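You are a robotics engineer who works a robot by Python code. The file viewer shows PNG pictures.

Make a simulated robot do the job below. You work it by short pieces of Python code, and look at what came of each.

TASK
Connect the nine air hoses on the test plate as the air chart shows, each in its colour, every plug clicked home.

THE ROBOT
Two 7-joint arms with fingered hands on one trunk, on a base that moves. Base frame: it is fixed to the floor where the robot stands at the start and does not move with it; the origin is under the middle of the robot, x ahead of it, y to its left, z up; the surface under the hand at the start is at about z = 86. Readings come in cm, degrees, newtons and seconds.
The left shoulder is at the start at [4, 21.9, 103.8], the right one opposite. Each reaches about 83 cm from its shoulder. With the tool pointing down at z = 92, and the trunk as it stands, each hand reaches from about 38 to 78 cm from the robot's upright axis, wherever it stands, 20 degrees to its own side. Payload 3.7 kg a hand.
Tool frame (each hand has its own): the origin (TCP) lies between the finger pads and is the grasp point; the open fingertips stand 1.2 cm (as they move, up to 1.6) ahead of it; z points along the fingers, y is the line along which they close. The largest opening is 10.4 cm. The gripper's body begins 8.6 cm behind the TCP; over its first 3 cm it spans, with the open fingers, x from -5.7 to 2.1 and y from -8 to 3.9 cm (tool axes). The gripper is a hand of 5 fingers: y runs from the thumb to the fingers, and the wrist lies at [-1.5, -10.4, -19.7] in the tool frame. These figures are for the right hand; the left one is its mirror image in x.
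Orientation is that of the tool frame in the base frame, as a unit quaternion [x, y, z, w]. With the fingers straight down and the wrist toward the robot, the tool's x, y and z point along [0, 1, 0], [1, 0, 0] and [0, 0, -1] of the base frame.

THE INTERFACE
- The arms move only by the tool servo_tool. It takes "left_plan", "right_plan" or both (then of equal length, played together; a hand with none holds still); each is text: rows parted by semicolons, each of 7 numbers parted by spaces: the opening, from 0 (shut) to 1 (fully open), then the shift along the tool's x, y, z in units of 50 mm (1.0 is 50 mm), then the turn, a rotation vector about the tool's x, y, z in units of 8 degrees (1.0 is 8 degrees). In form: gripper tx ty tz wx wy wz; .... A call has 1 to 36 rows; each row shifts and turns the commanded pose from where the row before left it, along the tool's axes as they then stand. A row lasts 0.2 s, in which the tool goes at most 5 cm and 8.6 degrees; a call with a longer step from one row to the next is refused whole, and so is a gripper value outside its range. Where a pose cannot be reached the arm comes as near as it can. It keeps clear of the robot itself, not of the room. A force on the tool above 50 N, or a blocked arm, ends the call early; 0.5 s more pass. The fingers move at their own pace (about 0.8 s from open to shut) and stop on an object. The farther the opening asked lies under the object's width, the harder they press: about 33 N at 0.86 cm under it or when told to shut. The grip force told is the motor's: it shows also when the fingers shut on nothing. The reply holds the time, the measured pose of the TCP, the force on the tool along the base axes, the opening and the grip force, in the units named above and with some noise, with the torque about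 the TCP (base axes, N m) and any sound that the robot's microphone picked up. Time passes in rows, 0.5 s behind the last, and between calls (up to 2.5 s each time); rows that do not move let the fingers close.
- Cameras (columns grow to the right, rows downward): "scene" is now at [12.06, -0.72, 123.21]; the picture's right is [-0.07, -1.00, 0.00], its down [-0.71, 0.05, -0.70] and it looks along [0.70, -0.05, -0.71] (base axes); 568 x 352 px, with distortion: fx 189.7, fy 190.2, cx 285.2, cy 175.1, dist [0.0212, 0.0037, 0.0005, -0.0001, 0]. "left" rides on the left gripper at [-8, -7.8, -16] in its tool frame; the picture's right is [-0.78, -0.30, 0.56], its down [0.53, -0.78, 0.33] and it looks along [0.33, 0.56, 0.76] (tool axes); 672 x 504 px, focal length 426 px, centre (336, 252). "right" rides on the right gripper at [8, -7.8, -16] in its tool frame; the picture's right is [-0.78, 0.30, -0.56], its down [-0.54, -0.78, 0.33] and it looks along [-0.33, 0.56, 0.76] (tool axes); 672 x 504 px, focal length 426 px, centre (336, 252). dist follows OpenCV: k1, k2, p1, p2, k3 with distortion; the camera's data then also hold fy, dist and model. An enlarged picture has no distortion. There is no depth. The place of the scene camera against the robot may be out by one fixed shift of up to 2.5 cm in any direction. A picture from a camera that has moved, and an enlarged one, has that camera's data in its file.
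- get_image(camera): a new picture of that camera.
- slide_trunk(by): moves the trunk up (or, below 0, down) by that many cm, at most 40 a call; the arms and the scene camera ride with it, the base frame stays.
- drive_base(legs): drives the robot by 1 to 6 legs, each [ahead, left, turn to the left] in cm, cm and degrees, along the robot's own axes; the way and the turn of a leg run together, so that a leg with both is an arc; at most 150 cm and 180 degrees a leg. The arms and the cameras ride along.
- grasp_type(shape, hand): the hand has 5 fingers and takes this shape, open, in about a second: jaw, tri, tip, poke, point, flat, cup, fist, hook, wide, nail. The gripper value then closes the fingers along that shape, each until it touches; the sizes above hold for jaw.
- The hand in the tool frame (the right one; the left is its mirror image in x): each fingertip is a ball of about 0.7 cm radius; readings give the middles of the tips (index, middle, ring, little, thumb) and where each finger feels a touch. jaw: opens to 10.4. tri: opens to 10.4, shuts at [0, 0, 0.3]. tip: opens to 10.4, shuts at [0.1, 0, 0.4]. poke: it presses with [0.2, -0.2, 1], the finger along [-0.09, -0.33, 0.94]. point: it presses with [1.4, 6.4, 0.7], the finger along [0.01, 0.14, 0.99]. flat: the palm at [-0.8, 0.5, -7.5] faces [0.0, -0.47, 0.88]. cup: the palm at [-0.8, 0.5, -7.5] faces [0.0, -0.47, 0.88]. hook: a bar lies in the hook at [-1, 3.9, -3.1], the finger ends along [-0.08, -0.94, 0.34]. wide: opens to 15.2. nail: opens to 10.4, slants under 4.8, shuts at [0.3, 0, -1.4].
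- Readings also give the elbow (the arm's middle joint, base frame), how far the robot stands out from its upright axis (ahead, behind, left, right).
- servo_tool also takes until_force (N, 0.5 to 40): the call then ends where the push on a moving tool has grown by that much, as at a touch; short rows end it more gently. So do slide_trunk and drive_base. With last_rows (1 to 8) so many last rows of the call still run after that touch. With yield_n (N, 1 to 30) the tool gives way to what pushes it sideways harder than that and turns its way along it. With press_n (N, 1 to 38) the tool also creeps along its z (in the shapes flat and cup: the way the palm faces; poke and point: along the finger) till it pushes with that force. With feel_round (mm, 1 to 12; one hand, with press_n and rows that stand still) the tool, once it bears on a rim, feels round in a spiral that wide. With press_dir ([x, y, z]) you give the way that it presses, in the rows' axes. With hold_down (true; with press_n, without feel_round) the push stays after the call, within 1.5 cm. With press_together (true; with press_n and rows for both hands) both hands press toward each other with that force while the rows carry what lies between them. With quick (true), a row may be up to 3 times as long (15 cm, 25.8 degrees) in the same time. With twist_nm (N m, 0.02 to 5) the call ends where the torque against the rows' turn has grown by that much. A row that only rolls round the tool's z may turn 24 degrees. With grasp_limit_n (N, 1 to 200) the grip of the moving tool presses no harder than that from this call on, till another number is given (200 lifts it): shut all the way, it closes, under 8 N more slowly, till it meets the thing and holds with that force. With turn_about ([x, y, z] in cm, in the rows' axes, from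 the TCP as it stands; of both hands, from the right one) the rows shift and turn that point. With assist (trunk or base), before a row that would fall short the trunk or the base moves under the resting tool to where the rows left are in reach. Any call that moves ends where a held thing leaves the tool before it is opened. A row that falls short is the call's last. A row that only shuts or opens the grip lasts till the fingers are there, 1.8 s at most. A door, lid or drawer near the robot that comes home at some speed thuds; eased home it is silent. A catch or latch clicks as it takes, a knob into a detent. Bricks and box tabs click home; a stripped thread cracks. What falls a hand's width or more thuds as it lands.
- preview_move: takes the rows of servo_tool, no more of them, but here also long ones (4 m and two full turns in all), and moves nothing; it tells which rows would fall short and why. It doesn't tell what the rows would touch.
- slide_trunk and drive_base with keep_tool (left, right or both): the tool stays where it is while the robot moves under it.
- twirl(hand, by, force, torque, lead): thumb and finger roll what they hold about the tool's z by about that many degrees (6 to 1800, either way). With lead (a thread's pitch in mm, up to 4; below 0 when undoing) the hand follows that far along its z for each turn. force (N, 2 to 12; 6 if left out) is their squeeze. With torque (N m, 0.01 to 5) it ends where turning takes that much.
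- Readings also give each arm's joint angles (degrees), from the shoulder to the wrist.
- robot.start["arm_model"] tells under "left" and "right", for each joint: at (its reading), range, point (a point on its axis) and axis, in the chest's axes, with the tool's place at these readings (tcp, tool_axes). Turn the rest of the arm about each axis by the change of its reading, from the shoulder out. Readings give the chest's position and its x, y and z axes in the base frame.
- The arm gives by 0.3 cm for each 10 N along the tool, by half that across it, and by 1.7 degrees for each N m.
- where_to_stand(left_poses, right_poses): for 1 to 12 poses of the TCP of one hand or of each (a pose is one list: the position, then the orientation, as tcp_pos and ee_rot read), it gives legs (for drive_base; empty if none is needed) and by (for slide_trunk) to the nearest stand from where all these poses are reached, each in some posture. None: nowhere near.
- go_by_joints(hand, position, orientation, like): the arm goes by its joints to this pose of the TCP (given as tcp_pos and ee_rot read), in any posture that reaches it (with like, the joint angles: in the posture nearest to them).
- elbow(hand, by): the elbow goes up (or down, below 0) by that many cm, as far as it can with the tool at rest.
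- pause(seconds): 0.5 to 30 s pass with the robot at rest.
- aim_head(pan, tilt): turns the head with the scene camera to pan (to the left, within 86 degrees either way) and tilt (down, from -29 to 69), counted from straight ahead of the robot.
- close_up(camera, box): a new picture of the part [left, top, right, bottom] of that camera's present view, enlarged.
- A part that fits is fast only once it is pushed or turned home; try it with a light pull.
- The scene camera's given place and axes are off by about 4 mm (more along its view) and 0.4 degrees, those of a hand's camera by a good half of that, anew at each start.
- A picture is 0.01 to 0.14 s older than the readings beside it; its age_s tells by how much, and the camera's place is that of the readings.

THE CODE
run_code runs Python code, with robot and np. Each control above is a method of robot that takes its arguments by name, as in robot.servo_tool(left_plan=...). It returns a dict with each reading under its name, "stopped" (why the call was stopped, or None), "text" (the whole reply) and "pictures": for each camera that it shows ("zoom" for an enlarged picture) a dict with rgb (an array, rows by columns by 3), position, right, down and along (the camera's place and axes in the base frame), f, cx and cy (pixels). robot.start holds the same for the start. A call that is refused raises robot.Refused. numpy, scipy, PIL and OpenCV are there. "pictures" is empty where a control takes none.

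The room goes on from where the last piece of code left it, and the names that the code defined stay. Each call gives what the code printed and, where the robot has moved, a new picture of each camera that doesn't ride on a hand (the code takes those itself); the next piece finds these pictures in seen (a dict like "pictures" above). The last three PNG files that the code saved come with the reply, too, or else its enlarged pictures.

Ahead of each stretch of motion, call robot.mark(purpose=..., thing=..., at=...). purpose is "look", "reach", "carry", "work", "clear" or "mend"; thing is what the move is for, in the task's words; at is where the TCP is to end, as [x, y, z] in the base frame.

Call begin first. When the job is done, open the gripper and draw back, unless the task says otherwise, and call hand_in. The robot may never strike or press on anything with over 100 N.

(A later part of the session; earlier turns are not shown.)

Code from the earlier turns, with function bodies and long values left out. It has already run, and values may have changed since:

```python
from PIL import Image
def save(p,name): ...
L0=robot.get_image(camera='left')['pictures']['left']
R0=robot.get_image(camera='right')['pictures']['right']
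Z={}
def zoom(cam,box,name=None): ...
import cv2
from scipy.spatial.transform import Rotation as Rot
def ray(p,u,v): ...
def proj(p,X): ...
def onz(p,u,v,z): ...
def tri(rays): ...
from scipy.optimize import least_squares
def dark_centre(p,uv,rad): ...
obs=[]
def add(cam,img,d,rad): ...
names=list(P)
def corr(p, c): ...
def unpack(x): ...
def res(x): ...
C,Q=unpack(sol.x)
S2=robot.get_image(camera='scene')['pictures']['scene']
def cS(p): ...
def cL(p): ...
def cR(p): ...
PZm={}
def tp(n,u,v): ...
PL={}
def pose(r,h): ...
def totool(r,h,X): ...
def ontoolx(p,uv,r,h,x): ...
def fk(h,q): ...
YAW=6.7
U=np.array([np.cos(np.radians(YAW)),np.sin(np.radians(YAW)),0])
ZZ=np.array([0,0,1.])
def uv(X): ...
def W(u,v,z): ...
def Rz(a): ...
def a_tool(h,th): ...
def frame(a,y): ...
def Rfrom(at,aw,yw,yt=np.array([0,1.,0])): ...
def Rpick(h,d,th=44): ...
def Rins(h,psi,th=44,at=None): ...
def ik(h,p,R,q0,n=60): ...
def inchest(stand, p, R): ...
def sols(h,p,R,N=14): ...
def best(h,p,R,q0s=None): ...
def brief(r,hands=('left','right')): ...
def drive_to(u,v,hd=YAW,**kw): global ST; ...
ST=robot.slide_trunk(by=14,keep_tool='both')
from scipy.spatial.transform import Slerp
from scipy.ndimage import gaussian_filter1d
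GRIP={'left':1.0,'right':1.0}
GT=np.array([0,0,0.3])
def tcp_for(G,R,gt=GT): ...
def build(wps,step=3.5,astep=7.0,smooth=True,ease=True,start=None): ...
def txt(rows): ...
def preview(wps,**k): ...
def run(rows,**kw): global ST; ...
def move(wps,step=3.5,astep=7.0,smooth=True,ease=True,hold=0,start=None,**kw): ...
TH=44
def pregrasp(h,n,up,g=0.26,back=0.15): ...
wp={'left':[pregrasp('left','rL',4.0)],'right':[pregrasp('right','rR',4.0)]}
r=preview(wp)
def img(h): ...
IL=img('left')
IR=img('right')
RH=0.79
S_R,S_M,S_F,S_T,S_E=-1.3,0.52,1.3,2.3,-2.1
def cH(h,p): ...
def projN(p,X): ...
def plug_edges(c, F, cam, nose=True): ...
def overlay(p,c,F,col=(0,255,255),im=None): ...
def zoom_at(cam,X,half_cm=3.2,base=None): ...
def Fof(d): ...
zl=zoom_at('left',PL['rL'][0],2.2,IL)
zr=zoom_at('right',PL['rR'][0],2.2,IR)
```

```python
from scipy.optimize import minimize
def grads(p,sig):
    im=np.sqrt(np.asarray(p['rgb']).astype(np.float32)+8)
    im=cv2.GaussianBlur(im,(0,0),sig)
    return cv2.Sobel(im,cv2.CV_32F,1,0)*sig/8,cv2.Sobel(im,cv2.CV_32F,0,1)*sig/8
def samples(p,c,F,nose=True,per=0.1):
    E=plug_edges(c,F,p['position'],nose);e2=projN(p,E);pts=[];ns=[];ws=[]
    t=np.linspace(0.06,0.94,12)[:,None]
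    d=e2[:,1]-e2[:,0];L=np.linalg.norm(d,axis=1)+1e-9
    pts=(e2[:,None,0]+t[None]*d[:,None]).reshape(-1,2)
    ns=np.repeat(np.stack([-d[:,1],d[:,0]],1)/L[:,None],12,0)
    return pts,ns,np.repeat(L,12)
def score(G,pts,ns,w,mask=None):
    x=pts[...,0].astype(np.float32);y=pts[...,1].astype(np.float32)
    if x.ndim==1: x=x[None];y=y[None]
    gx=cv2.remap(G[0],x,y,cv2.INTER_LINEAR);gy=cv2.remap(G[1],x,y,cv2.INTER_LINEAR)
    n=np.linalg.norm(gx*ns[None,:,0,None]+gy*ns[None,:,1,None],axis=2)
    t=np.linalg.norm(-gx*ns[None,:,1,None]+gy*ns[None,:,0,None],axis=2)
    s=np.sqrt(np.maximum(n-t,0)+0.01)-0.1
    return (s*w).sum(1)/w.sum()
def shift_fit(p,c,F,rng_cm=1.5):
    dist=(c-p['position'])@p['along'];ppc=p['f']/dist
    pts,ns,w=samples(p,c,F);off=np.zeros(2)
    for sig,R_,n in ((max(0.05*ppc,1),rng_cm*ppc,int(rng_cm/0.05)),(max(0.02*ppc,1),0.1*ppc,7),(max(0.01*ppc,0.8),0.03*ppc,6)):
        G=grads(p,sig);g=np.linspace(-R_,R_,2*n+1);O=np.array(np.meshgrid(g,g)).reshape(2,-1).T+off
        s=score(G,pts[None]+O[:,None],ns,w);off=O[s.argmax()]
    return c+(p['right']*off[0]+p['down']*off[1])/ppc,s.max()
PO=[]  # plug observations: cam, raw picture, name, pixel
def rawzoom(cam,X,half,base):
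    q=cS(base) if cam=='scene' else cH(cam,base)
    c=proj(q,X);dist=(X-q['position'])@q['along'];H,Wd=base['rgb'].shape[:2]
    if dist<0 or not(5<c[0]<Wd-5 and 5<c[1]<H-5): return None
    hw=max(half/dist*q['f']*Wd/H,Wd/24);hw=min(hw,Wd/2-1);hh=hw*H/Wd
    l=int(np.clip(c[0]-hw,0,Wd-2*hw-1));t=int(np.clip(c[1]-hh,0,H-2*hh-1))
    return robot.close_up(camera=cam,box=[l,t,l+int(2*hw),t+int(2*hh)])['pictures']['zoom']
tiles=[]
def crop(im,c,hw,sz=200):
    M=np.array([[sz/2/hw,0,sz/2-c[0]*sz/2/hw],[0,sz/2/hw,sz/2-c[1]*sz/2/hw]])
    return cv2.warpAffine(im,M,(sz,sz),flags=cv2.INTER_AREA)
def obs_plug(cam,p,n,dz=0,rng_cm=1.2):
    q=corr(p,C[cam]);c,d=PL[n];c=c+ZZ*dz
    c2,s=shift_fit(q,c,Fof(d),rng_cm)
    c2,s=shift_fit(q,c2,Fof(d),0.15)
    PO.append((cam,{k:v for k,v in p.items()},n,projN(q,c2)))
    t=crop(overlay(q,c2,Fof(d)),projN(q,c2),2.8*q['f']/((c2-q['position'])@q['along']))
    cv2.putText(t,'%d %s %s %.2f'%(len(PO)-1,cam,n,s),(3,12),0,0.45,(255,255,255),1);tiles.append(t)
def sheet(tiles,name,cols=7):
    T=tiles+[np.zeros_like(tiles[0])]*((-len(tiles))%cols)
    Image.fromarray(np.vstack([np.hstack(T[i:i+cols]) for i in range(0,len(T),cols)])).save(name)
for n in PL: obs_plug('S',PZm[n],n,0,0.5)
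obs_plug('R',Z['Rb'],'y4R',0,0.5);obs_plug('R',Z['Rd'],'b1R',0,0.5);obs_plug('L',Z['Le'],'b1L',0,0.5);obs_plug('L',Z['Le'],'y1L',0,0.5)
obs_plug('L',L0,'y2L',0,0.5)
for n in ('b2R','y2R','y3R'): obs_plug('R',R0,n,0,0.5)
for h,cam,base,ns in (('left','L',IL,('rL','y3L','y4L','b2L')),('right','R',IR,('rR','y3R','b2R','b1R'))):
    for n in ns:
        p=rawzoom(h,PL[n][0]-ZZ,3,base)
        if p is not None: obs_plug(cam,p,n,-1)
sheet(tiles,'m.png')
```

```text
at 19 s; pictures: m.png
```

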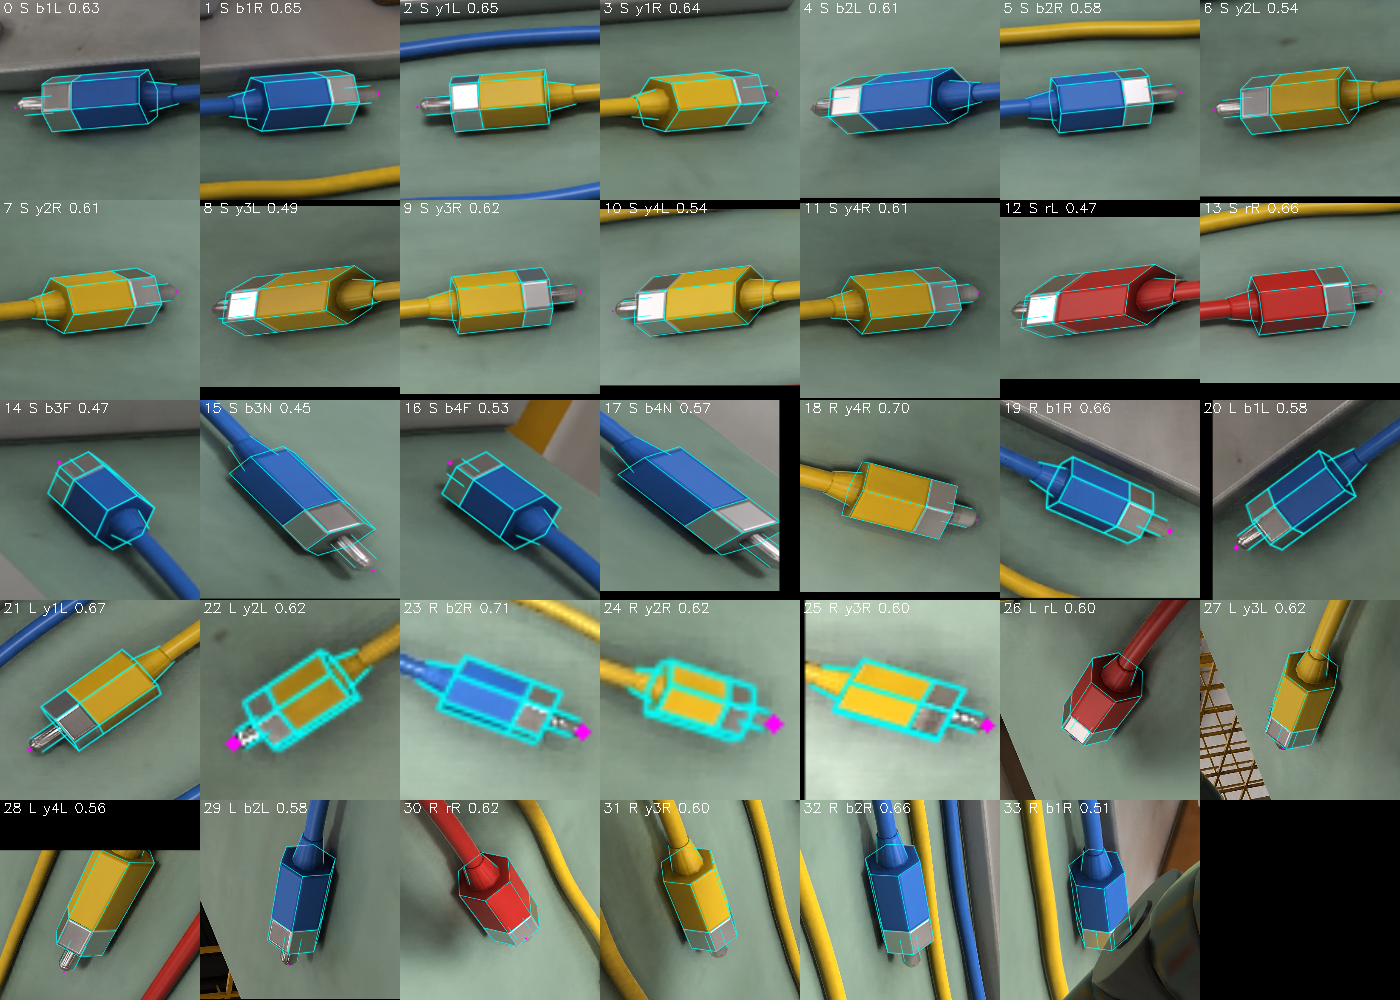

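```python
_corr0=corr
def corr(p,c):
    c=np.array(c,float)
    if len(c)>6: c=np.r_[c[:6],Rz(p.get('hd',0))@c[6:9]]
    return _corr0(p,c)
def img(h):
    p=robot.get_image(camera=h)['pictures'][h];p['hd']=ST['robot x, y, heading'][2];return p
_rawzoom=rawzoom
def rawzoom(cam,X,half,base):
    p=_rawzoom(cam,X,half,base)
    if p is not None: p['hd']=ST['robot x, y, heading'][2]
    return p
pn=list(PL)
def unpack2(x):
    Cc={'L':x[:6],'R':x[6:12],'S':x[12:21]}
    Qq={n:np.array([x[23+2*i],x[24+2*i],x[21]]) for i,n in enumerate(names)}
    o=23+2*len(names)
    Pp={n:np.array([x[o+2*i],x[o+1+2*i],x[22]]) for i,n in enumerate(pn)}
    return Cc,Qq,Pp
def res2(x):
    Cc,Qq,Pp=unpack2(x);r=[];cache={}
    for cam,im,n,px in obs:
        if im not in cache: cache[im]=corr(Z[im],Cc[cam])
        q=cache[im]; r+=list((proj(q,Qq[n])-px)/q['f']/0.0008)
    for cam,p,n,px in PO:
        q=corr(p,Cc[cam]);dist=(Pp[n]-q['position'])@q['along']; r+=list((proj(q,Pp[n])-px)/q['f']*dist/0.04)
    r+=list(x[:3]/0.2)+list(x[3:6]/0.22)+list(x[6:9]/0.2)+list(x[9:12]/0.22)+list(x[12:15]/0.35)+list(x[15:18]/0.4)+list(x[18:21]/1.4)
    return np.array(r)
x0=np.r_[C['L'],C['R'],C['S'],92,86.8,np.array([Q[n][:2] for n in names]).ravel(),np.array([PL[n][0][:2] for n in pn]).ravel()]
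sol2=least_squares(res2,x0,loss='soft_l1')
C,Q,Pp=unpack2(sol2.x)
print(C,np.sqrt((sol2.fun**2).mean()),sol2.x[21:23])
print(sol2.fun[2*len(obs):].round(1))
for n in pn: PL[n]=(Pp[n],PL[n][1]);print(n,uv(Pp[n]))
for n in names: print(n,uv(Q[n]))
IS=img('scene');tiles=[];cand={}
for n in ('C2C','C3O','C3C','4B','3B'):
    p=rawzoom('right',Q[n],2,IR)
    if p is None: continue
    q=cH('right',p);im=np.ascontiguousarray(p['rgb']).copy();c=projN(q,Q[n]);cv2.drawMarker(im,tuple(c.round().astype(int)),(0,255,255),0,14,1)
    tiles.append(crop(im,c,140,280))
for n in ('OUT','C1O','IN','C2O','GC'):
    p=rawzoom('scene',Q[n],2,IS);cand[n]=p
    q=cS(p);im=np.ascontiguousarray(p['rgb']).copy();c=projN(q,Q[n]);cv2.drawMarker(im,tuple(c.round().astype(int)),(0,255,255),0,14,1)
    tiles.append(crop(im,c,70,280))
sheet(tiles,'m.png',5)
```

```text
{'L': array([-0.35,  0.04,  0.22, -0.03,  0.04,  0.02]), 'R': array([ 0.04,  0.16,  0.12, -0.01,  0.16, -0.02]), 'S': array([ 0.03, -0.29,  0.04, -0.35,  0.13, -0.07,  0.25, -0.42, -1.1 ])} 0.6943982696862672 [91.5  86.73]
[-0.   0.3  0.3  0.5  0.3  0.4 -0.  -0.  -0.2 -0.1 -0.1 -0.4 -0.2 -1.2 -0.3 -0.2  0.1  0.  -0.2  0.   0.2  0.   0.6  0.   0.2  0.2 -0.   0.  -0.
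 -0.   0.  -0.   0.  -0.   0.  -0.  -0.4 -0.4  0.1 -0.2 -0.1 -0.2 -0.3 -0.1  0.4  0.4  0.1  0.5  0.1  0.4  0.1 -0.1 -0.4  0.1 -0.2  0.2 -0.1  0.2
  0.4 -0.1  0.1  0.   0.   0.1 -0.1 -0.2 -0.1 -0.3 -1.8  0.2  1.1 -0.2  0.2  0.1  0.2  0.8  0.6 -0.   0.7 -0.1  0.1 -0.8  0.1 -0.9  0.3 -0.2  0.2
 -0.3 -0.8]
b1L [50.45 17.53 86.73]
b1R [ 50.42 -28.44  86.73]
y1L [47.54  2.54 86.73]
y1R [ 47.55 -43.47  86.73]
b2L [43.76 34.38 86.73]
b2R [ 44.39 -11.56  86.73]
y2L [39.22 16.87 86.73]
y2R [ 40.7  -29.08  86.73]
y3L [35.13 36.39 86.73]
y3R [35.17 -9.56 86.73]
y4L [31.78 21.91 86.73]
y4R [ 31.72 -24.08  86.73]
rL [28.82 34.09 86.73]
rR [ 28.77 -11.88  86.73]
b3F [ 77.97 -54.22  86.73]
b3N [ 31.95 -51.58  86.73]
b4F [ 77.41 -65.23  86.73]
b4N [ 31.36 -64.85  86.73]
IN [74.51 -5.41 91.5 ]
1A [ 77.13 -10.85  91.5 ]
1B [ 72.29 -10.85  91.5 ]
C2O [57.37 -3.48 91.5 ]
C2C [57.37 -9.12 91.5 ]
C3O [ 57.37 -19.1   91.5 ]
C3C [ 57.37 -24.75  91.5 ]
GO [ 57.38 -34.73  91.5 ]
GC [ 57.39 -40.37  91.5 ]
2A [ 77.14 -16.09  91.5 ]
2B [ 72.29 -16.09  91.5 ]
3A [ 77.13 -21.28  91.5 ]
3B [ 72.3  -21.33  91.5 ]
4A [ 77.14 -26.58  91.5 ]
4B [ 72.3  -26.57  91.5 ]
OUT [74.01 10.59 91.5 ]
C1O [57.38 12.1  91.5 ]
C1C [57.37  6.48 91.5 ]
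at 19 s; pictures: m.png
```

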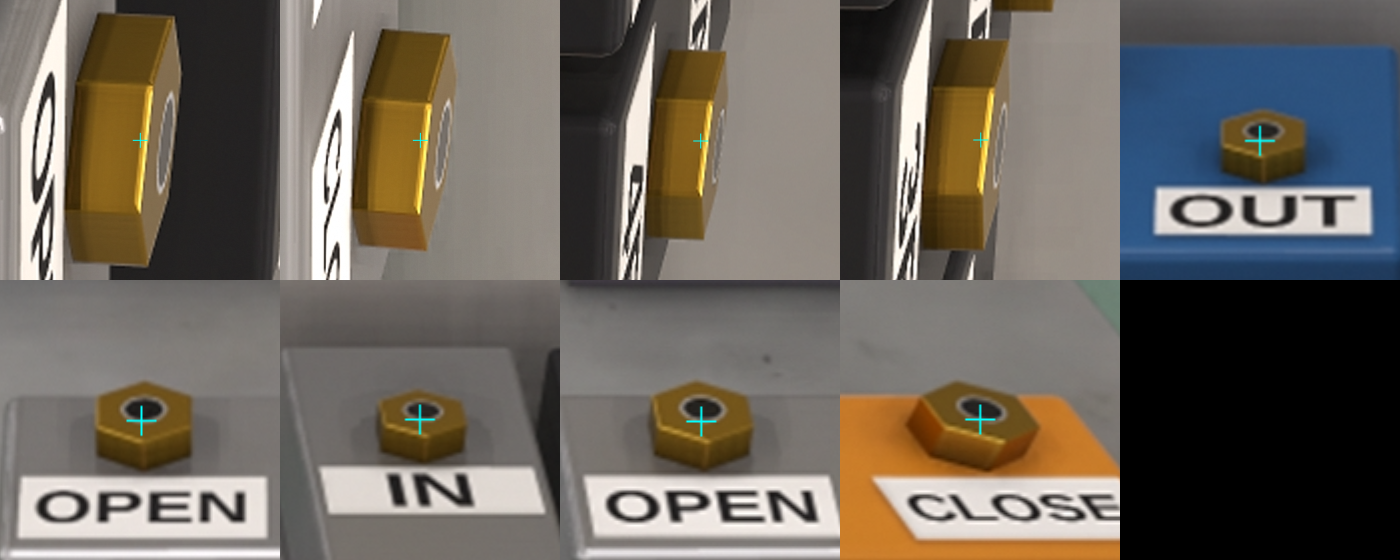

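```python
for n,t in (('C3O',(166,142)),('C3C',(164,143)),('4B',(157,146)),('3B',(161,142))):
    p=rawzoom('right',Q[n],2,IR);Z['r2_'+n]=p
    obs.append(('R','r2_'+n,n,projN(cH('right',p),Q[n])+np.array(t)-140))
for n,p in cand.items():
    Z['s3_'+n]=p;c=projN(cS(p),Q[n])+np.array([0,-5]);c2=dark_centre(p,c,9);print(n,c2-c);obs.append(('S','s3_'+n,n,c2))
def refit():
    global sol2,C,Q,Pp
    sol2=least_squares(res2,sol2.x,loss='soft_l1')
    C,Q,Pp=unpack2(sol2.x)
    print(C,np.sqrt((sol2.fun**2).mean()),sol2.x[21:23])
refit()
for n in pn: PL[n]=(Pp[n],PL[n][1]);print(n,uv(Pp[n]))
for n in names: print(n,uv(Q[n]))
print(sol2.fun[:2*len(obs)].round(1))
```

```text
OUT [1.46 0.27]
C1O [ 1.82 -0.42]
IN [ 1.32 -0.07]
C2O [ 1.18 -1.05]
GC [ 0.59 -0.51]
{'L': array([-0.35,  0.02,  0.19, -0.04,  0.09,  0.06]), 'R': array([ 0.02,  0.16,  0.12, -0.02,  0.14, -0.03]), 'S': array([ 0.03, -0.35,  0.32, -0.43,  0.13, -0.06,  0.07, -0.42, -0.97])} 0.6754207945665158 [91.69 86.71]
b1L [50.43 17.5  86.71]
b1R [ 50.39 -28.42  86.71]
y1L [47.51  2.51 86.71]
y1R [ 47.49 -43.41  86.71]
b2L [43.74 34.34 86.71]
b2R [ 44.36 -11.54  86.71]
y2L [39.2  16.84 86.71]
y2R [ 40.67 -29.06  86.71]
y3L [35.13 36.36 86.71]
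y3R [35.15 -9.55 86.71]
y4L [31.78 21.89 86.71]
y4R [ 31.7  -24.07  86.71]
rL [28.82 34.06 86.71]
rR [ 28.76 -11.88  86.71]
b3F [ 77.78 -54.09  86.71]
b3N [ 31.92 -51.54  86.71]
b4F [ 77.22 -65.06  86.71]
b4N [ 31.33 -64.79  86.71]
IN [74.25 -5.41 91.69]
1A [ 76.86 -10.83  91.69]
1B [ 72.05 -10.82  91.69]
C2O [57.22 -3.49 91.69]
C2C [57.21 -9.11 91.69]
C3O [ 57.22 -19.03  91.69]
C3C [ 57.21 -24.66  91.69]
GO [ 57.22 -34.58  91.69]
GC [ 57.23 -40.19  91.69]
2A [ 76.86 -16.04  91.69]
2B [ 72.05 -16.03  91.69]
3A [ 76.86 -21.2   91.69]
3B [ 72.06 -21.24  91.69]
4A [ 76.86 -26.46  91.69]
4B [ 72.04 -26.47  91.69]
OUT [73.77 10.51 91.69]
C1O [57.23 12.03 91.69]
C1C [57.22  6.43 91.69]
[ 0.1  0.1  0.1  0.3 -0.   0.1 -0.1 -0.3  0.  -0.4  0.1 -0.   0.  -0.1  0.  -0.3  0.  -0.1  0.2 -0.1  0.3 -0.   0.2 -0.   0.1  0.   0.  -0.  -0.8
 -0.5  0.  -0.   0.1  0.2  0.1  0.4 -0.2 -0.2 -0.1  0.  -0.1 -0.   0.   0.2 -0.   0.1 -0.2 -0.2 -0.1 -0.1 -0.1 -0.1 -0.   0.   0.2  0.2 -0.3  0.2
 -0.2 -0.3 -0.2 -0.3 -0.  -0.2  0.3 -0.1 -0.2  0.1 -0.   0.   8.2 -0.2 -0.2 -0.  -0.3 -0.1  0.1  0.1 -0.1 -0.1 -0.1  0.2 -0.2  0.1 -0.1  0.3 -0.3
  0.   0.5 -0.4 -0.   0.2  0.  -0.  -0.1  0.1  0.   0.2  0.1  0.4 -0.   0.1]
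at 19 s; pictures: 102_zoom.png, 103_zoom.png, 104_zoom.png
```

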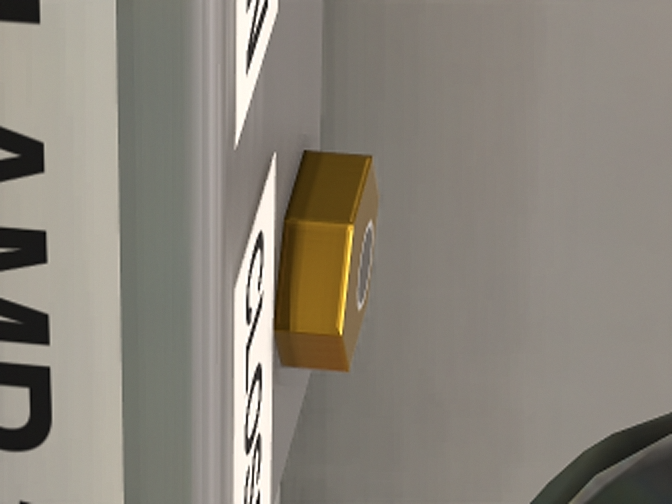

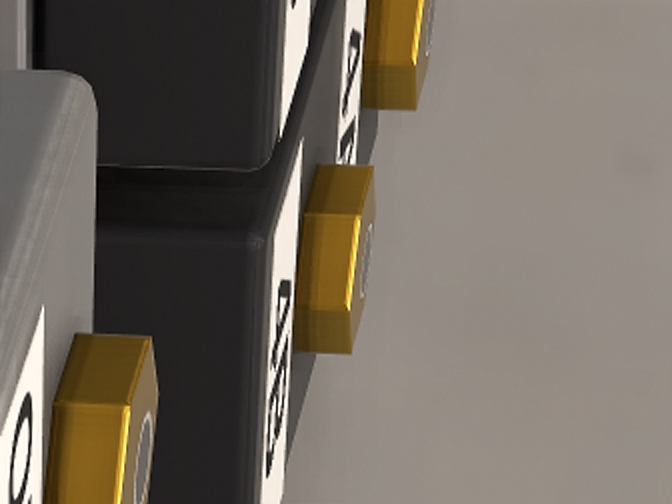

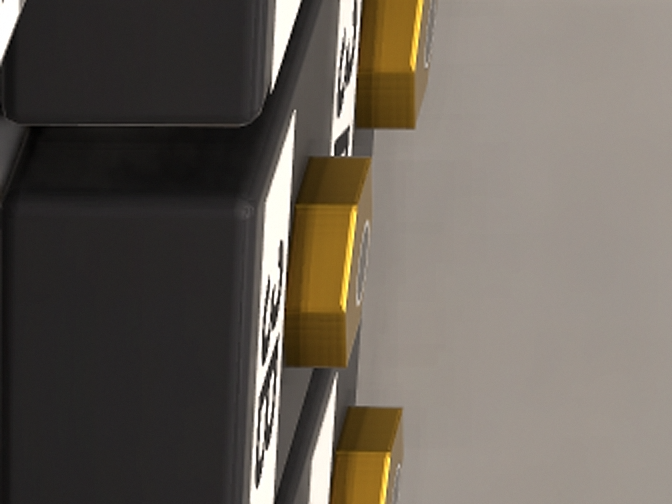

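```python
obs=[o for o in obs if o[1]!='s1_3A'];refit()
GT=np.array([0,-0.08,0.35])
def tcp_for(G,R,gt=None): return np.array(G,float)-R@(GT if gt is None else gt)
wp={'left':[pregrasp('left','rL',0.15)],'right':[pregrasp('right','rR',0.15)]}
robot.mark(purpose='reach',thing='red hose plugs',at=wp['left'][-1][0].round(1).tolist())
move(wp,step=1.5,until_force=4)
IL=img('left');IR=img('right')
zl=zoom_at('left',PL['rL'][0],3.2,IL);zr=zoom_at('right',PL['rR'][0],3.2,IR)
Image.fromarray(np.hstack([overlay(zl,PL['rL'][0],Fof(PL['rL'][1])),overlay(zr,PL['rR'][0],Fof(PL['rR'][1]))])).save('m.png')
```

```text
{'L': array([-0.36,  0.02,  0.19, -0.04,  0.1 ,  0.06]), 'R': array([ 0.02,  0.16,  0.12, -0.02,  0.14, -0.02]), 'S': array([ 0.03, -0.35,  0.32, -0.42,  0.13, -0.05,  0.07, -0.43, -0.97])} 0.31080900734167033 [91.69 86.71]
t 21.3 stopped: None | base [-25.25, 8.28, 6.6] chest z 117.82
  left uvz [29.   33.79 87.23] F [0.2, -0.7, -0.2] T [0.01, -0.02, 0.01] w 2.44 gf 0.0 q [82, 28, -109, 98, 30, -100, 64]
  right uvz [ 28.89 -11.41  87.15] F [0.0, -0.5, -0.2] T [0.01, -0.03, 0.0] w 2.74 gf 0.1 q [84, 27, -113, 99, 33, -98, 66]
  >> left joints allow a turn about the tool's z of: [150.0, -90.0]
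  >> right joints allow a turn about the tool's z of: [90.0, -150.0]
   err left [0.09 0.12 0.13] deg 0.2
   err right [0.05 0.07 0.05] deg 0.3
at 21 s; pictures: scene, m.png
```

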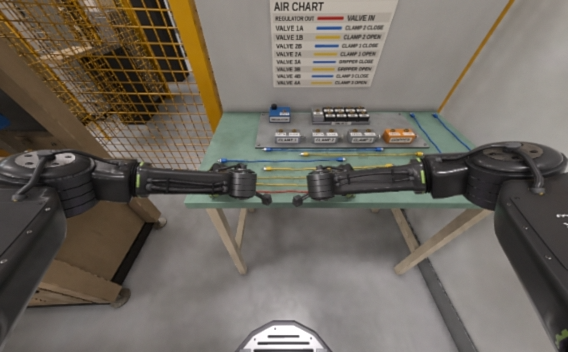

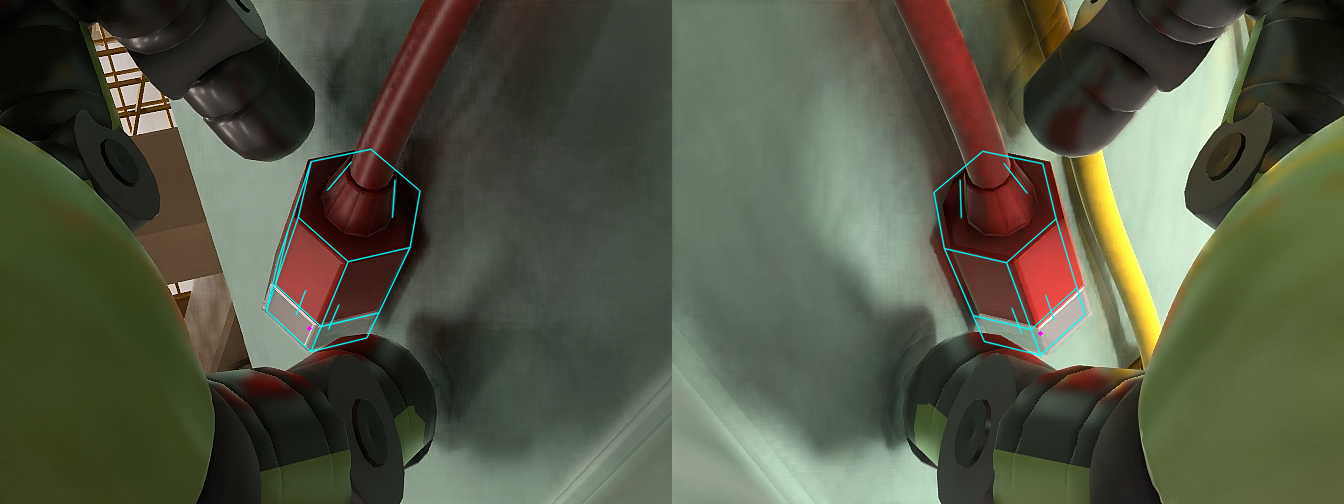

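```python
wp={'left':[pregrasp('left','rL',0.10)],'right':[pregrasp('right','rR',0.10)]}
rows=build(wp,step=1.5)
for h in rows: rows[h]+=[[0,0,0,0,0,0,0]]
run(rows)
print(ST['left_fingertips'],ST['right_fingertips'])
IL=img('left');IR=img('right')
zl=zoom_at('left',PL['rL'][0],3.2,IL);zr=zoom_at('right',PL['rR'][0],3.2,IR)
Image.fromarray(np.hstack([overlay(zl,PL['rL'][0],Fof(PL['rL'][1])),overlay(zr,PL['rR'][0],Fof(PL['rR'][1]))])).save('m.png')
```

```text
t 22.4 stopped: None | base [-25.25, 8.28, 6.6] chest z 117.83
  left uvz [28.96 33.61 87.08] F [1.4, 0.7, 4.6] T [0.06, -0.05, -0.01] w 0.67 gf 33.1 q [82, 28, -109, 98, 30, -100, 64]
  right uvz [ 28.84 -11.45  87.17] F [1.0, 0.5, 3.6] T [0.0, -0.09, 0.03] w 0.78 gf 16.7 q [84, 26, -112, 98, 33, -98, 66]
  >> left_touch: [[-0.2, 1.12, 0.87], -, -, -, [-0.13, -0.67, 0.53]]
  >> right_touch: [[0.25, 1.52, 1.1], -, -, -, [0.13, -0.62, 0.44]]
  >> left joints allow a turn about the tool's z of: [150.0, -90.0]
  >> right joints allow a turn about the tool's z of: [90.0, -150.0]
[[-0.15, 1.33, 0.49], [0.9, -0.24, -4.77], [2.5, -0.78, -5.63], [3.59, -0.79, -6.24], [0.01, -1.18, 0.22]] [[0.03, 1.46, 0.49], [-0.92, -0.4, -4.72], [-2.56, -0.72, -5.53], [-3.55, -0.75, -6.22], [-0.06, -1.29, 0.36]]
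at 22 s; pictures: scene, m.png
```

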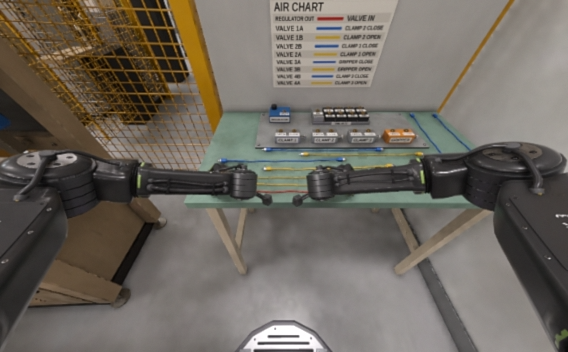

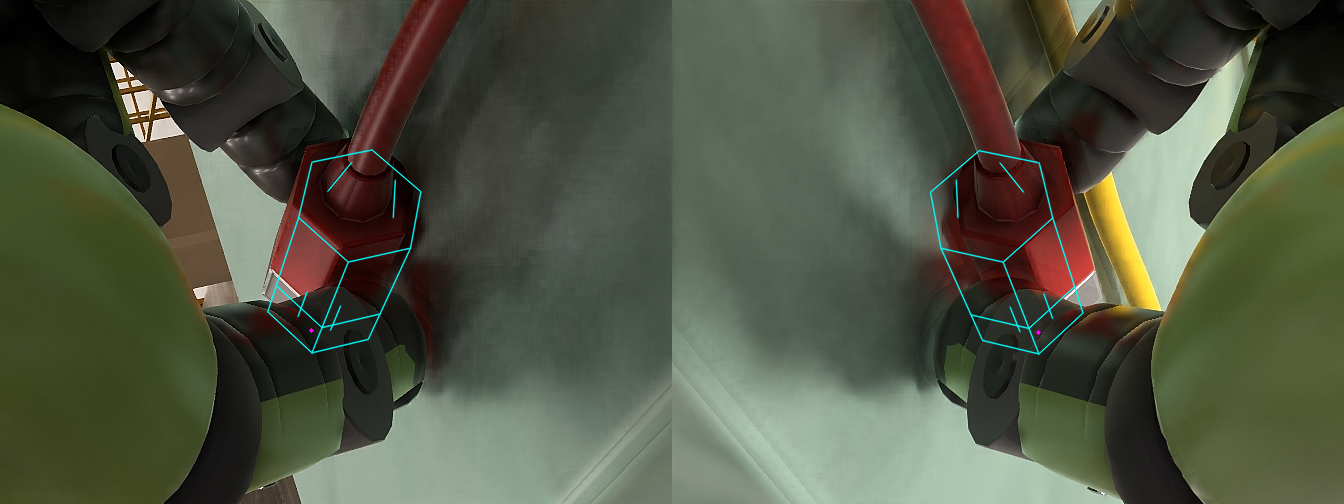

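```python
GT=np.array([0,0.05,0.35])
k,e=tri([ray(cL(Z['Lc']),100,205),ray(cS(Z['s1a']),73,41)]);print('knob top',uv(k),e)
print('knob r',uv(onz(cL(Z['Lc']),60,215,k[2])),uv(onz(cL(Z['Lc']),138,190,k[2])))
print('wall',uv(onz(cS(PZm['b3F']),*tp('b3F',1000,348),86)),uv(onz(cS(PZm['b4F']),*tp('b4F',645,611),86)))
print('plate edge',uv(onz(cS(PZm['b1L']),*tp('b1L',38,130),86)),uv(onz(cS(PZm['b1L']),*tp('b1L',400,108),86)),uv(onz(cS(PZm['y1R']),*tp('y1R',316,304),86)))
print('plate top',[uv(onz(cS(PZm['y1R']),*tp('y1R',327,283),z)) for z in (86.6,86.8,87)])
p=cS(S2)
for n,px in [('front L',(0,758)),('front m',(710,680)),('front R',(1419,587)),('plate BR',(965,258)),('right edge',(1419,495)),('left edge',(0,715))]: print(n,uv(onz(p,px[0]/2.5-0.3,px[1]/2.5-0.3,86)))
def chain(pts,n=4):
    pts=np.array(pts,float);return np.vstack([pts[i]+(pts[i+1]-pts[i])*t for i in range(len(pts)-1) for t in np.linspace(0,1,n)])
HS=np.vstack([chain([(0,1.4,0.45,0.7),(0.3,2.9,-1.0,0.85),(0.5,3.9,-3.2,0.95),(0.7,3.3,-7.3,1.2),(0,-1,-12,2.4)]),
 chain([(0,-1.25,0.3,0.8),(0,-2.7,-2.0,1.1),(0,-3.8,-5.5,1.4),(0,-4.5,-10,2.3)]),
 chain([(-0.9,-0.4,-4.7,0.7),(-1,0.3,-3.6,0.85),(-1.1,3.0,-3.5,0.95),(-1.2,3,-7.6,1.2)]),
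 chain([(-2.6,-0.7,-5.5,0.7),(-2.7,0.3,-4.2,0.85),(-2.9,2.9,-3.9,0.95),(-3,2.6,-8,1.2)]),
 chain([(-3.6,-0.8,-6.2,0.7),(-3.9,0.3,-5,0.85),(-4.4,2.3,-4.9,0.95),(-4.6,2,-8.7,1.2),(-3.5,-2,-12.5,2.2)]),
 chain([(-1.5,-4,-11.5,3.6),(-1.5,-7,-15.3,4.2),(-1.5,-10.4,-19.7,4.5),(-1.5,-13.7,-24.1,5)]),
 np.array([(8.3,-8.4,-16.8,3.0)]),chain([(8,-8.4,-17,1),(2,-11,-20,1)])])
def hand_sph(h,p,R):
    S=HS.copy()
    if h=='left': S[:,0]*=-1
    return (R@S[:,:3].T).T+p,S[:,3]
def clear_cyl(h,p,R,c,r,ztop):
    X,rad=hand_sph(h,p,R);dh=np.maximum(np.hypot(*(X[:,:2]-c[:2]).T)-r,0);dz=np.maximum(X[:,2]-ztop,0)
    return (np.hypot(dh,dz)-rad).min()
def ins_pose(h,n,psi,up=0):
    R=Rins(h,psi,TH);return tcp_for(Q[n]+ZZ*(1.45+up),R),R
for psi in (-15,0,15,30,45,60,75):
    p,R=ins_pose('left','OUT',psi);X,rad=hand_sph('left',p,R)
    print(psi,'knob %.1f'%clear_cyl('left',p,R,k,1.35,k[2]),'wall %.1f'%(83.2-(X@U+rad).max()),[(round(m),q.round().astype(int).tolist()) for m,q in best('left',*inchest((4,3,YAW,117.8),p,R))[:1]])
```

```text
knob top [75.84 15.19 93.29] [0.04033868835574463, 0.040338688355757275]
knob r [76.9  16.51 93.29] [75.12 13.81 93.29]
wall [ 83.08 -54.47  86.  ] [ 82.98 -69.59  86.  ]
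plate edge [51.92 22.86 86.  ] [51.67 13.47 86.  ] [ 51.91 -49.6   86.  ]
plate top [array([ 52.12, -49.74,  86.6 ]), array([ 51.9 , -49.47,  86.8 ]), array([ 51.67, -49.2 ,  87.  ])]
front L [24.89 40.62 86.  ]
front m [23.28 -3.02 86.  ]
front R [ 24.43 -58.77  86.  ]
plate BR [ 82.04 -51.51  86.  ]
right edge [ 32.25 -68.58  86.  ]
left edge [27.51 42.73 86.  ]
-15 knob -0.1 wall 3.7 [(24, [75, 14, -69, 26, 118, -53, -10])]
0 knob -0.1 wall 4.6 [(49, [73, 26, -78, 54, 99, -33, 29])]
15 knob -0.1 wall 5.3 [(53, [74, 30, -83, 68, 60, -31, 80])]
30 knob 0.4 wall 6.2 [(51, [73, 28, -83, 76, 34, -44, 112])]
45 knob 0.5 wall 7.1 [(44, [60, 21, -64, 78, 15, -64, 117])]
60 knob 0.5 wall 7.8 [(37, [61, 14, -64, 74, 6, -78, 129])]
75 knob 0.8 wall 8.3 [(26, [63, 5, -64, 65, 1, -89, 139])]
at 22 s; pictures: none, as the robot has not moved
```

```python
def base_uv(): return uv(np.r_[ST['robot x, y, heading'][:2],0])
def blend(R1,R2,t): return Slerp([0,1],Rot.from_matrix([R1,R2]))([t]).as_matrix()[0]
def lift_wps(goal,shift,up1=2.5):
    wp={}
    for h,(p2,R2) in goal.items():
        p,R=pose(ST,h);p2=p2-shift
        a=R@a_tool(h,TH)
        mid=p+(p2-p)*0.33;mid[2]=p[2]+(p2[2]-p[2])*0.75
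        wp[h]=[(p+ZZ*up1-0.3*a,R,0),(mid,blend(R,R2,0.45),0),(p2,R2,0)]
    return wp
goal={'left':ins_pose('left','OUT',40,4.5),'right':ins_pose('right','IN',0,4.5)}
b=base_uv();tgt=(4,3)
wp=lift_wps(goal,W(tgt[0]-b[0],tgt[1]-b[1],0))
r=preview(wp,step=2.5)
if 'every row is in reach' in r['text']:
    robot.mark(purpose='carry',thing='red hose',at=goal['right'][0].round(1).tolist())
    move(wp,step=2.5)
    print(ST['left_fingertips'],ST['right_fingertips'])
    IL=img('left');IR=img('right')
    Image.fromarray(np.hstack([IL['rgb'],IR['rgb']])).save('m.png')
    p=zoom('scene',[200,70,380,182],'z')
```

```text
17 rows: every row is in reach
left fingertips at the last pose, as now bent (base frame): [[44.1, 24.6, 97.4], [39.8, 26.5, 100.6], [38.3, 27.4, 100.0], [37.4, 28.1, 99.7], [42.2, 22.9, 97.5]]
right fingertips at the last pose, as now bent (base frame): [[46.7, 8.4, 97.3], [45.4, 4.0, 100.4], [45.3, 2.2, 99.9], [45.3, 0.9, 99.6], [44.0, 8.0, 97.4]]
t 23.4 stopped: stopped in row 3 (left hand): the held thing left the tool; the commanded pose is now the measured one | base [-25.26, 8.28, 6.6] chest z 117.82
  left uvz [29.06 33.18 88.59] F [-0.4, 0.4, -0.8] T [0.01, 0.04, 0.01] w 0.01 gf 9.4 q [82, 28, -106, 99, 31, -101, 63]
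  right uvz [ 28.8  -11.08  88.59] F [-0.6, 0.2, 0.2] T [0.01, 0.01, 0.0] w 0.94 gf 33.0 q [85, 27, -110, 100, 34, -99, 65]
  >> left joints allow a turn about the tool's z of: [150.0, -90.0]
  >> right joints allow a turn about the tool's z of: [90.0, -150.0]
  >> stopped in row 3 (left hand): the held thing left the tool; the commanded pose is now the measured one
   err left [-16.4   14.34  -9.3 ] deg 95.4
   err right [-17.29 -13.59  -9.3 ] deg 88.9
[[-0.32, -0.53, 0.11], [0.86, -0.37, -4.85], [2.5, -0.78, -5.63], [3.55, -0.9, -6.17], [0.71, 0.31, -0.12]] [[0.53, -1.54, -0.75], [-0.87, -0.1, -5.32], [-2.46, -0.68, -6.38], [-3.61, -0.62, -6.97], [-0.48, 1.05, -0.69]]
at 24 s; pictures: scene, m.png, z.png
```

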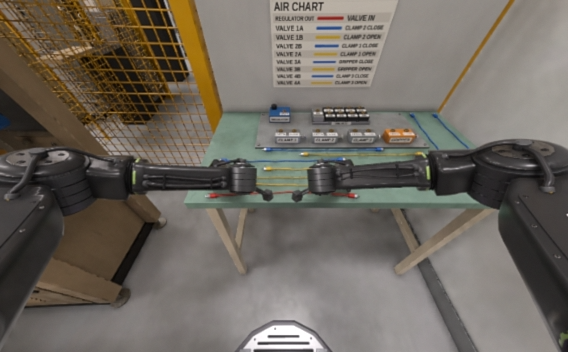

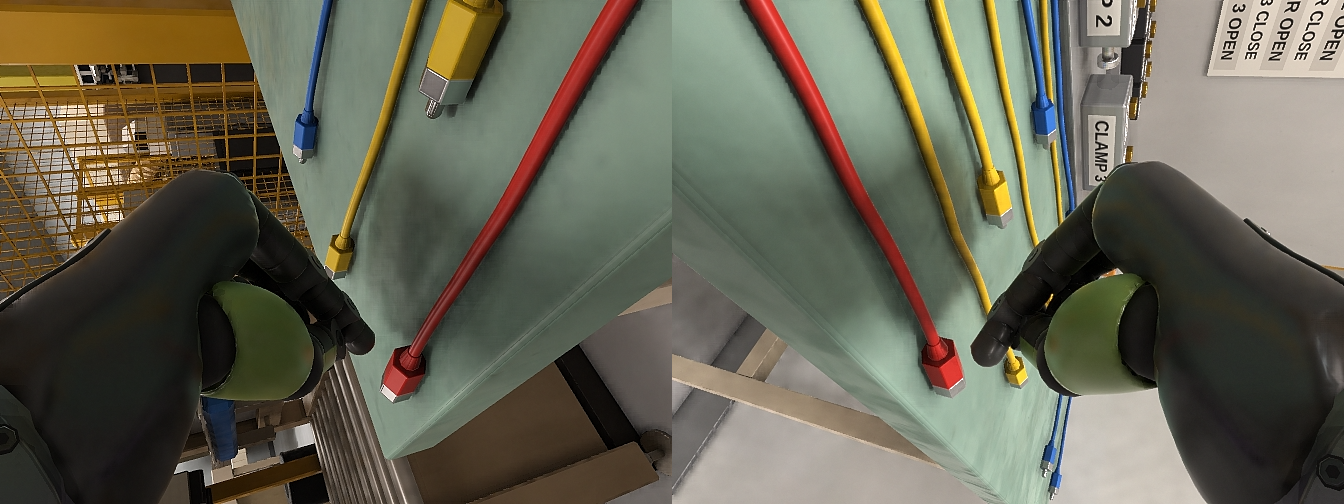

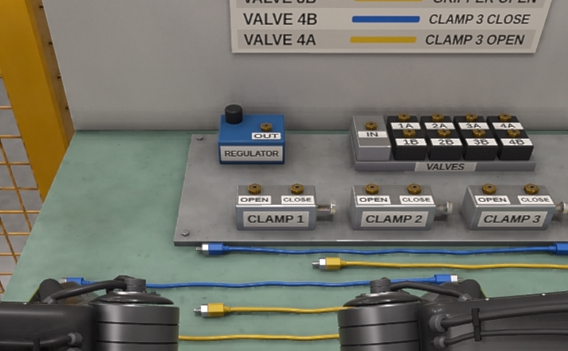

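```python
zl=zoom_at('left',PL['rL'][0],2.2,IL);zr=zoom_at('right',PL['rR'][0],2.2,IR)
Image.fromarray(np.vstack([np.hstack([zl['rgb'],zr['rgb']]),np.hstack([overlay(zl,PL['rL'][0],Fof(PL['rL'][1])),overlay(zr,PL['rR'][0],Fof(PL['rR'][1]))])])).save('m.png')
IS=img('scene')
a=zoom_at('scene',PL['rL'][0],4,IS);b=zoom_at('scene',PL['rR'][0],4,IS)
Image.fromarray(np.hstack([overlay(a,PL['rL'][0],Fof(PL['rL'][1])),overlay(b,PL['rR'][0],Fof(PL['rR'][1]))])).save('m2.png')
```

```text
at 24 s; pictures: m.png, m2.png
```

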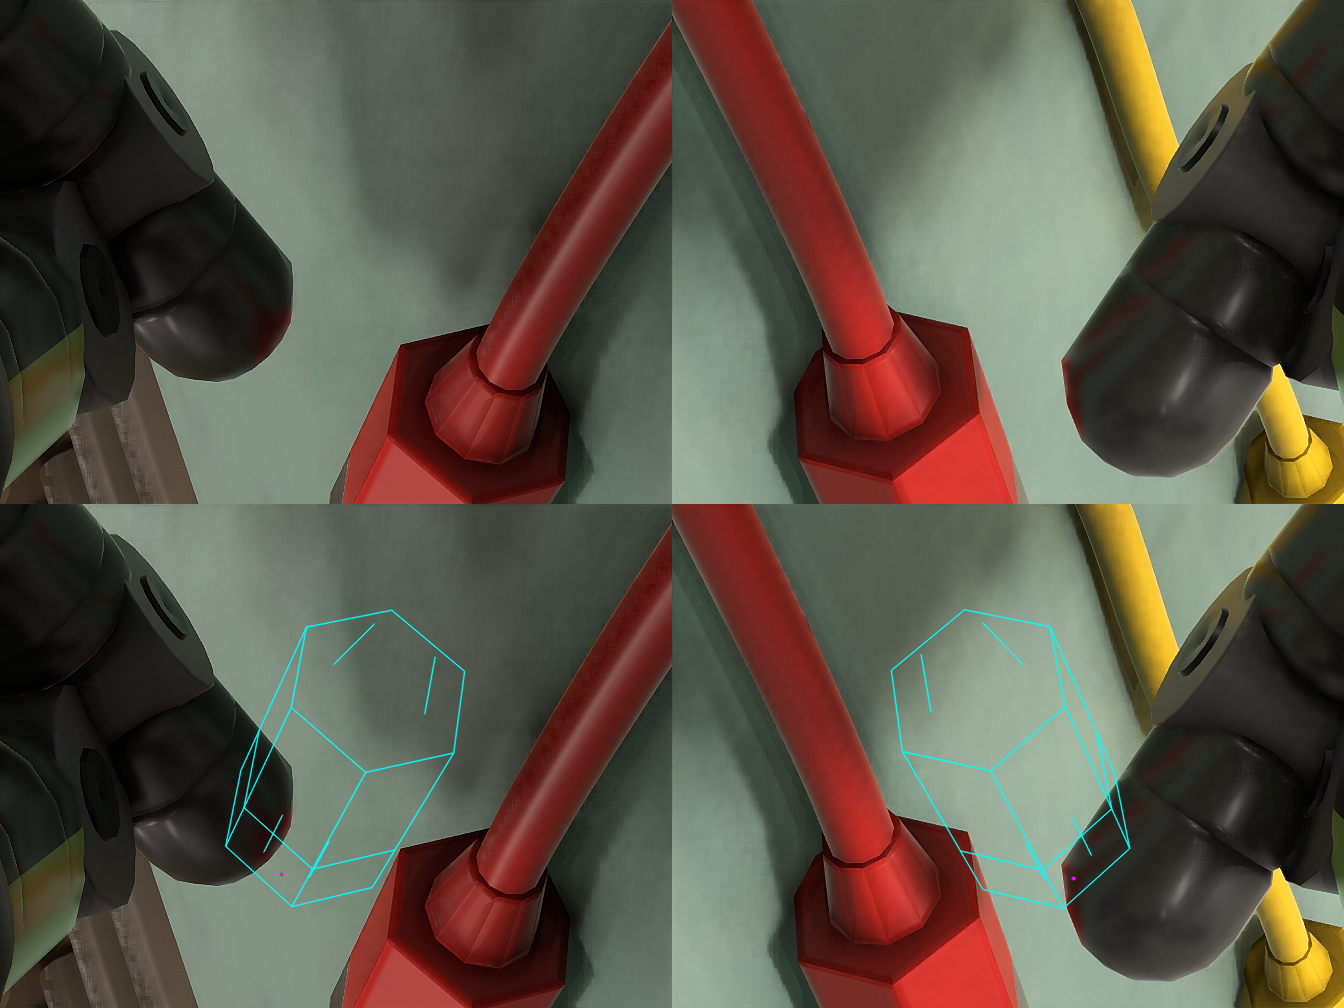

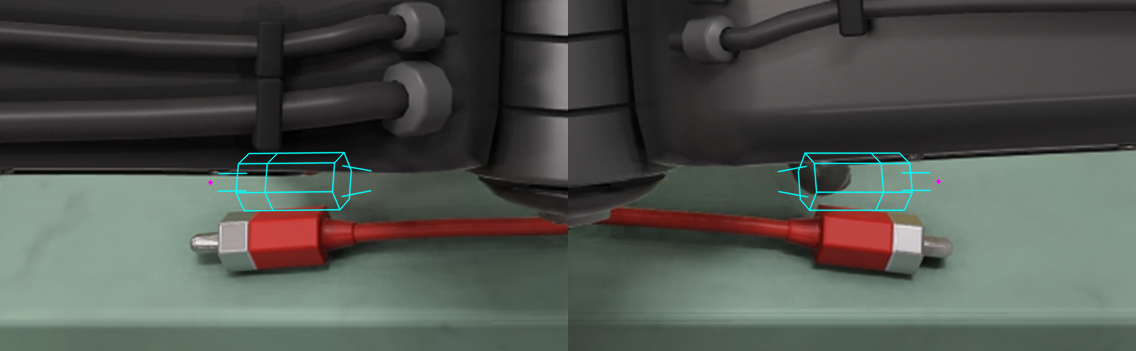

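```python
AZ=86.71
def finger_mask(p):
    im=np.asarray(p['rgb']).astype(float);r,g,b=im[...,0],im[...,1],im[...,2]
    return None
def multi_score(ps,Gs,c,F):
    return sum(score(G,*samples(p,c,F))[0] for p,G in zip(ps,Gs))/len(ps)
def refine(ps,make,x0,scales,sigs=(0.05,0.02,0.01)):
    x=np.array(x0,float);scales=np.array(scales,float)
    for sg in sigs:
        c,F=make(x)
        Gs=[grads(p,max(sg*p['f']/((c-p['position'])@p['along']),0.8)) for p in ps]
        sim=np.vstack([x,x+np.diag(scales*sg/0.05)])
        o=minimize(lambda y:-multi_score(ps,Gs,*make(y)),x,method='Nelder-Mead',options=dict(initial_simplex=sim,xatol=2e-3,fatol=1e-4,maxfev=500))
        x=o.x
    return x,-o.fun
def fit_lying(ps,c,d,rng_cm=0.6,z=None,yaws=(0,)):
    z=AZ if z is None else z
    y0=np.degrees(np.arctan2(d[1],d[0]));bestv=None
    def make(x): return np.array([x[0],x[1],z]),Fof(Rz(x[2])@np.array([1.,0,0]))
    for dy in yaws:
        c2,s=shift_fit(ps[0],c,make([0,0,y0+dy])[1],rng_cm)
        if bestv is None or s>bestv[0]: bestv=(s,c2,dy)
    s,c2,dy=bestv;o=ps[0]['position'];c2=o+(c2-o)*(z-o[2])/(c2[2]-o[2])
    x,s=refine(ps,make,[c2[0],c2[1],y0+dy],[0.1,0.1,3])
    c,F=make(x);return c,F[:,0],s
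tiles=[]
for h,n,base,sc in (('left','rL',IL,a),('right','rR',IR,b)):
    c,d,s=fit_lying([sc],PL[n][0]-1.8*U,PL[n][1],1.0,yaws=(-6,-3,0,3,6))
    zz=zoom_at(h,c,2.2,base)
    c2,d2,s2=fit_lying([zz],c,d,0.4)
    print(n,uv(c),np.degrees(np.arctan2(d[1],d[0])),s,uv(c2),np.degrees(np.arctan2(d2[1],d2[0])),s2)
    PL[n]=(c2,d2);tiles.append(overlay(zz,c2,Fof(d2)))
Image.fromarray(np.hstack(tiles)).save('m.png')
```

```text
rL [26.87 34.04 86.71] 102.27272421846973 0.6845772598863046 [26.66 33.9  86.71] 101.21390181896138 0.7791752535344398
rR [ 26.77 -11.7   86.71] -91.55221492825032 0.7231160942419795 [ 26.68 -11.84  86.71] -92.48651838645779 0.6890887622731062
at 24 s; pictures: m.png
```

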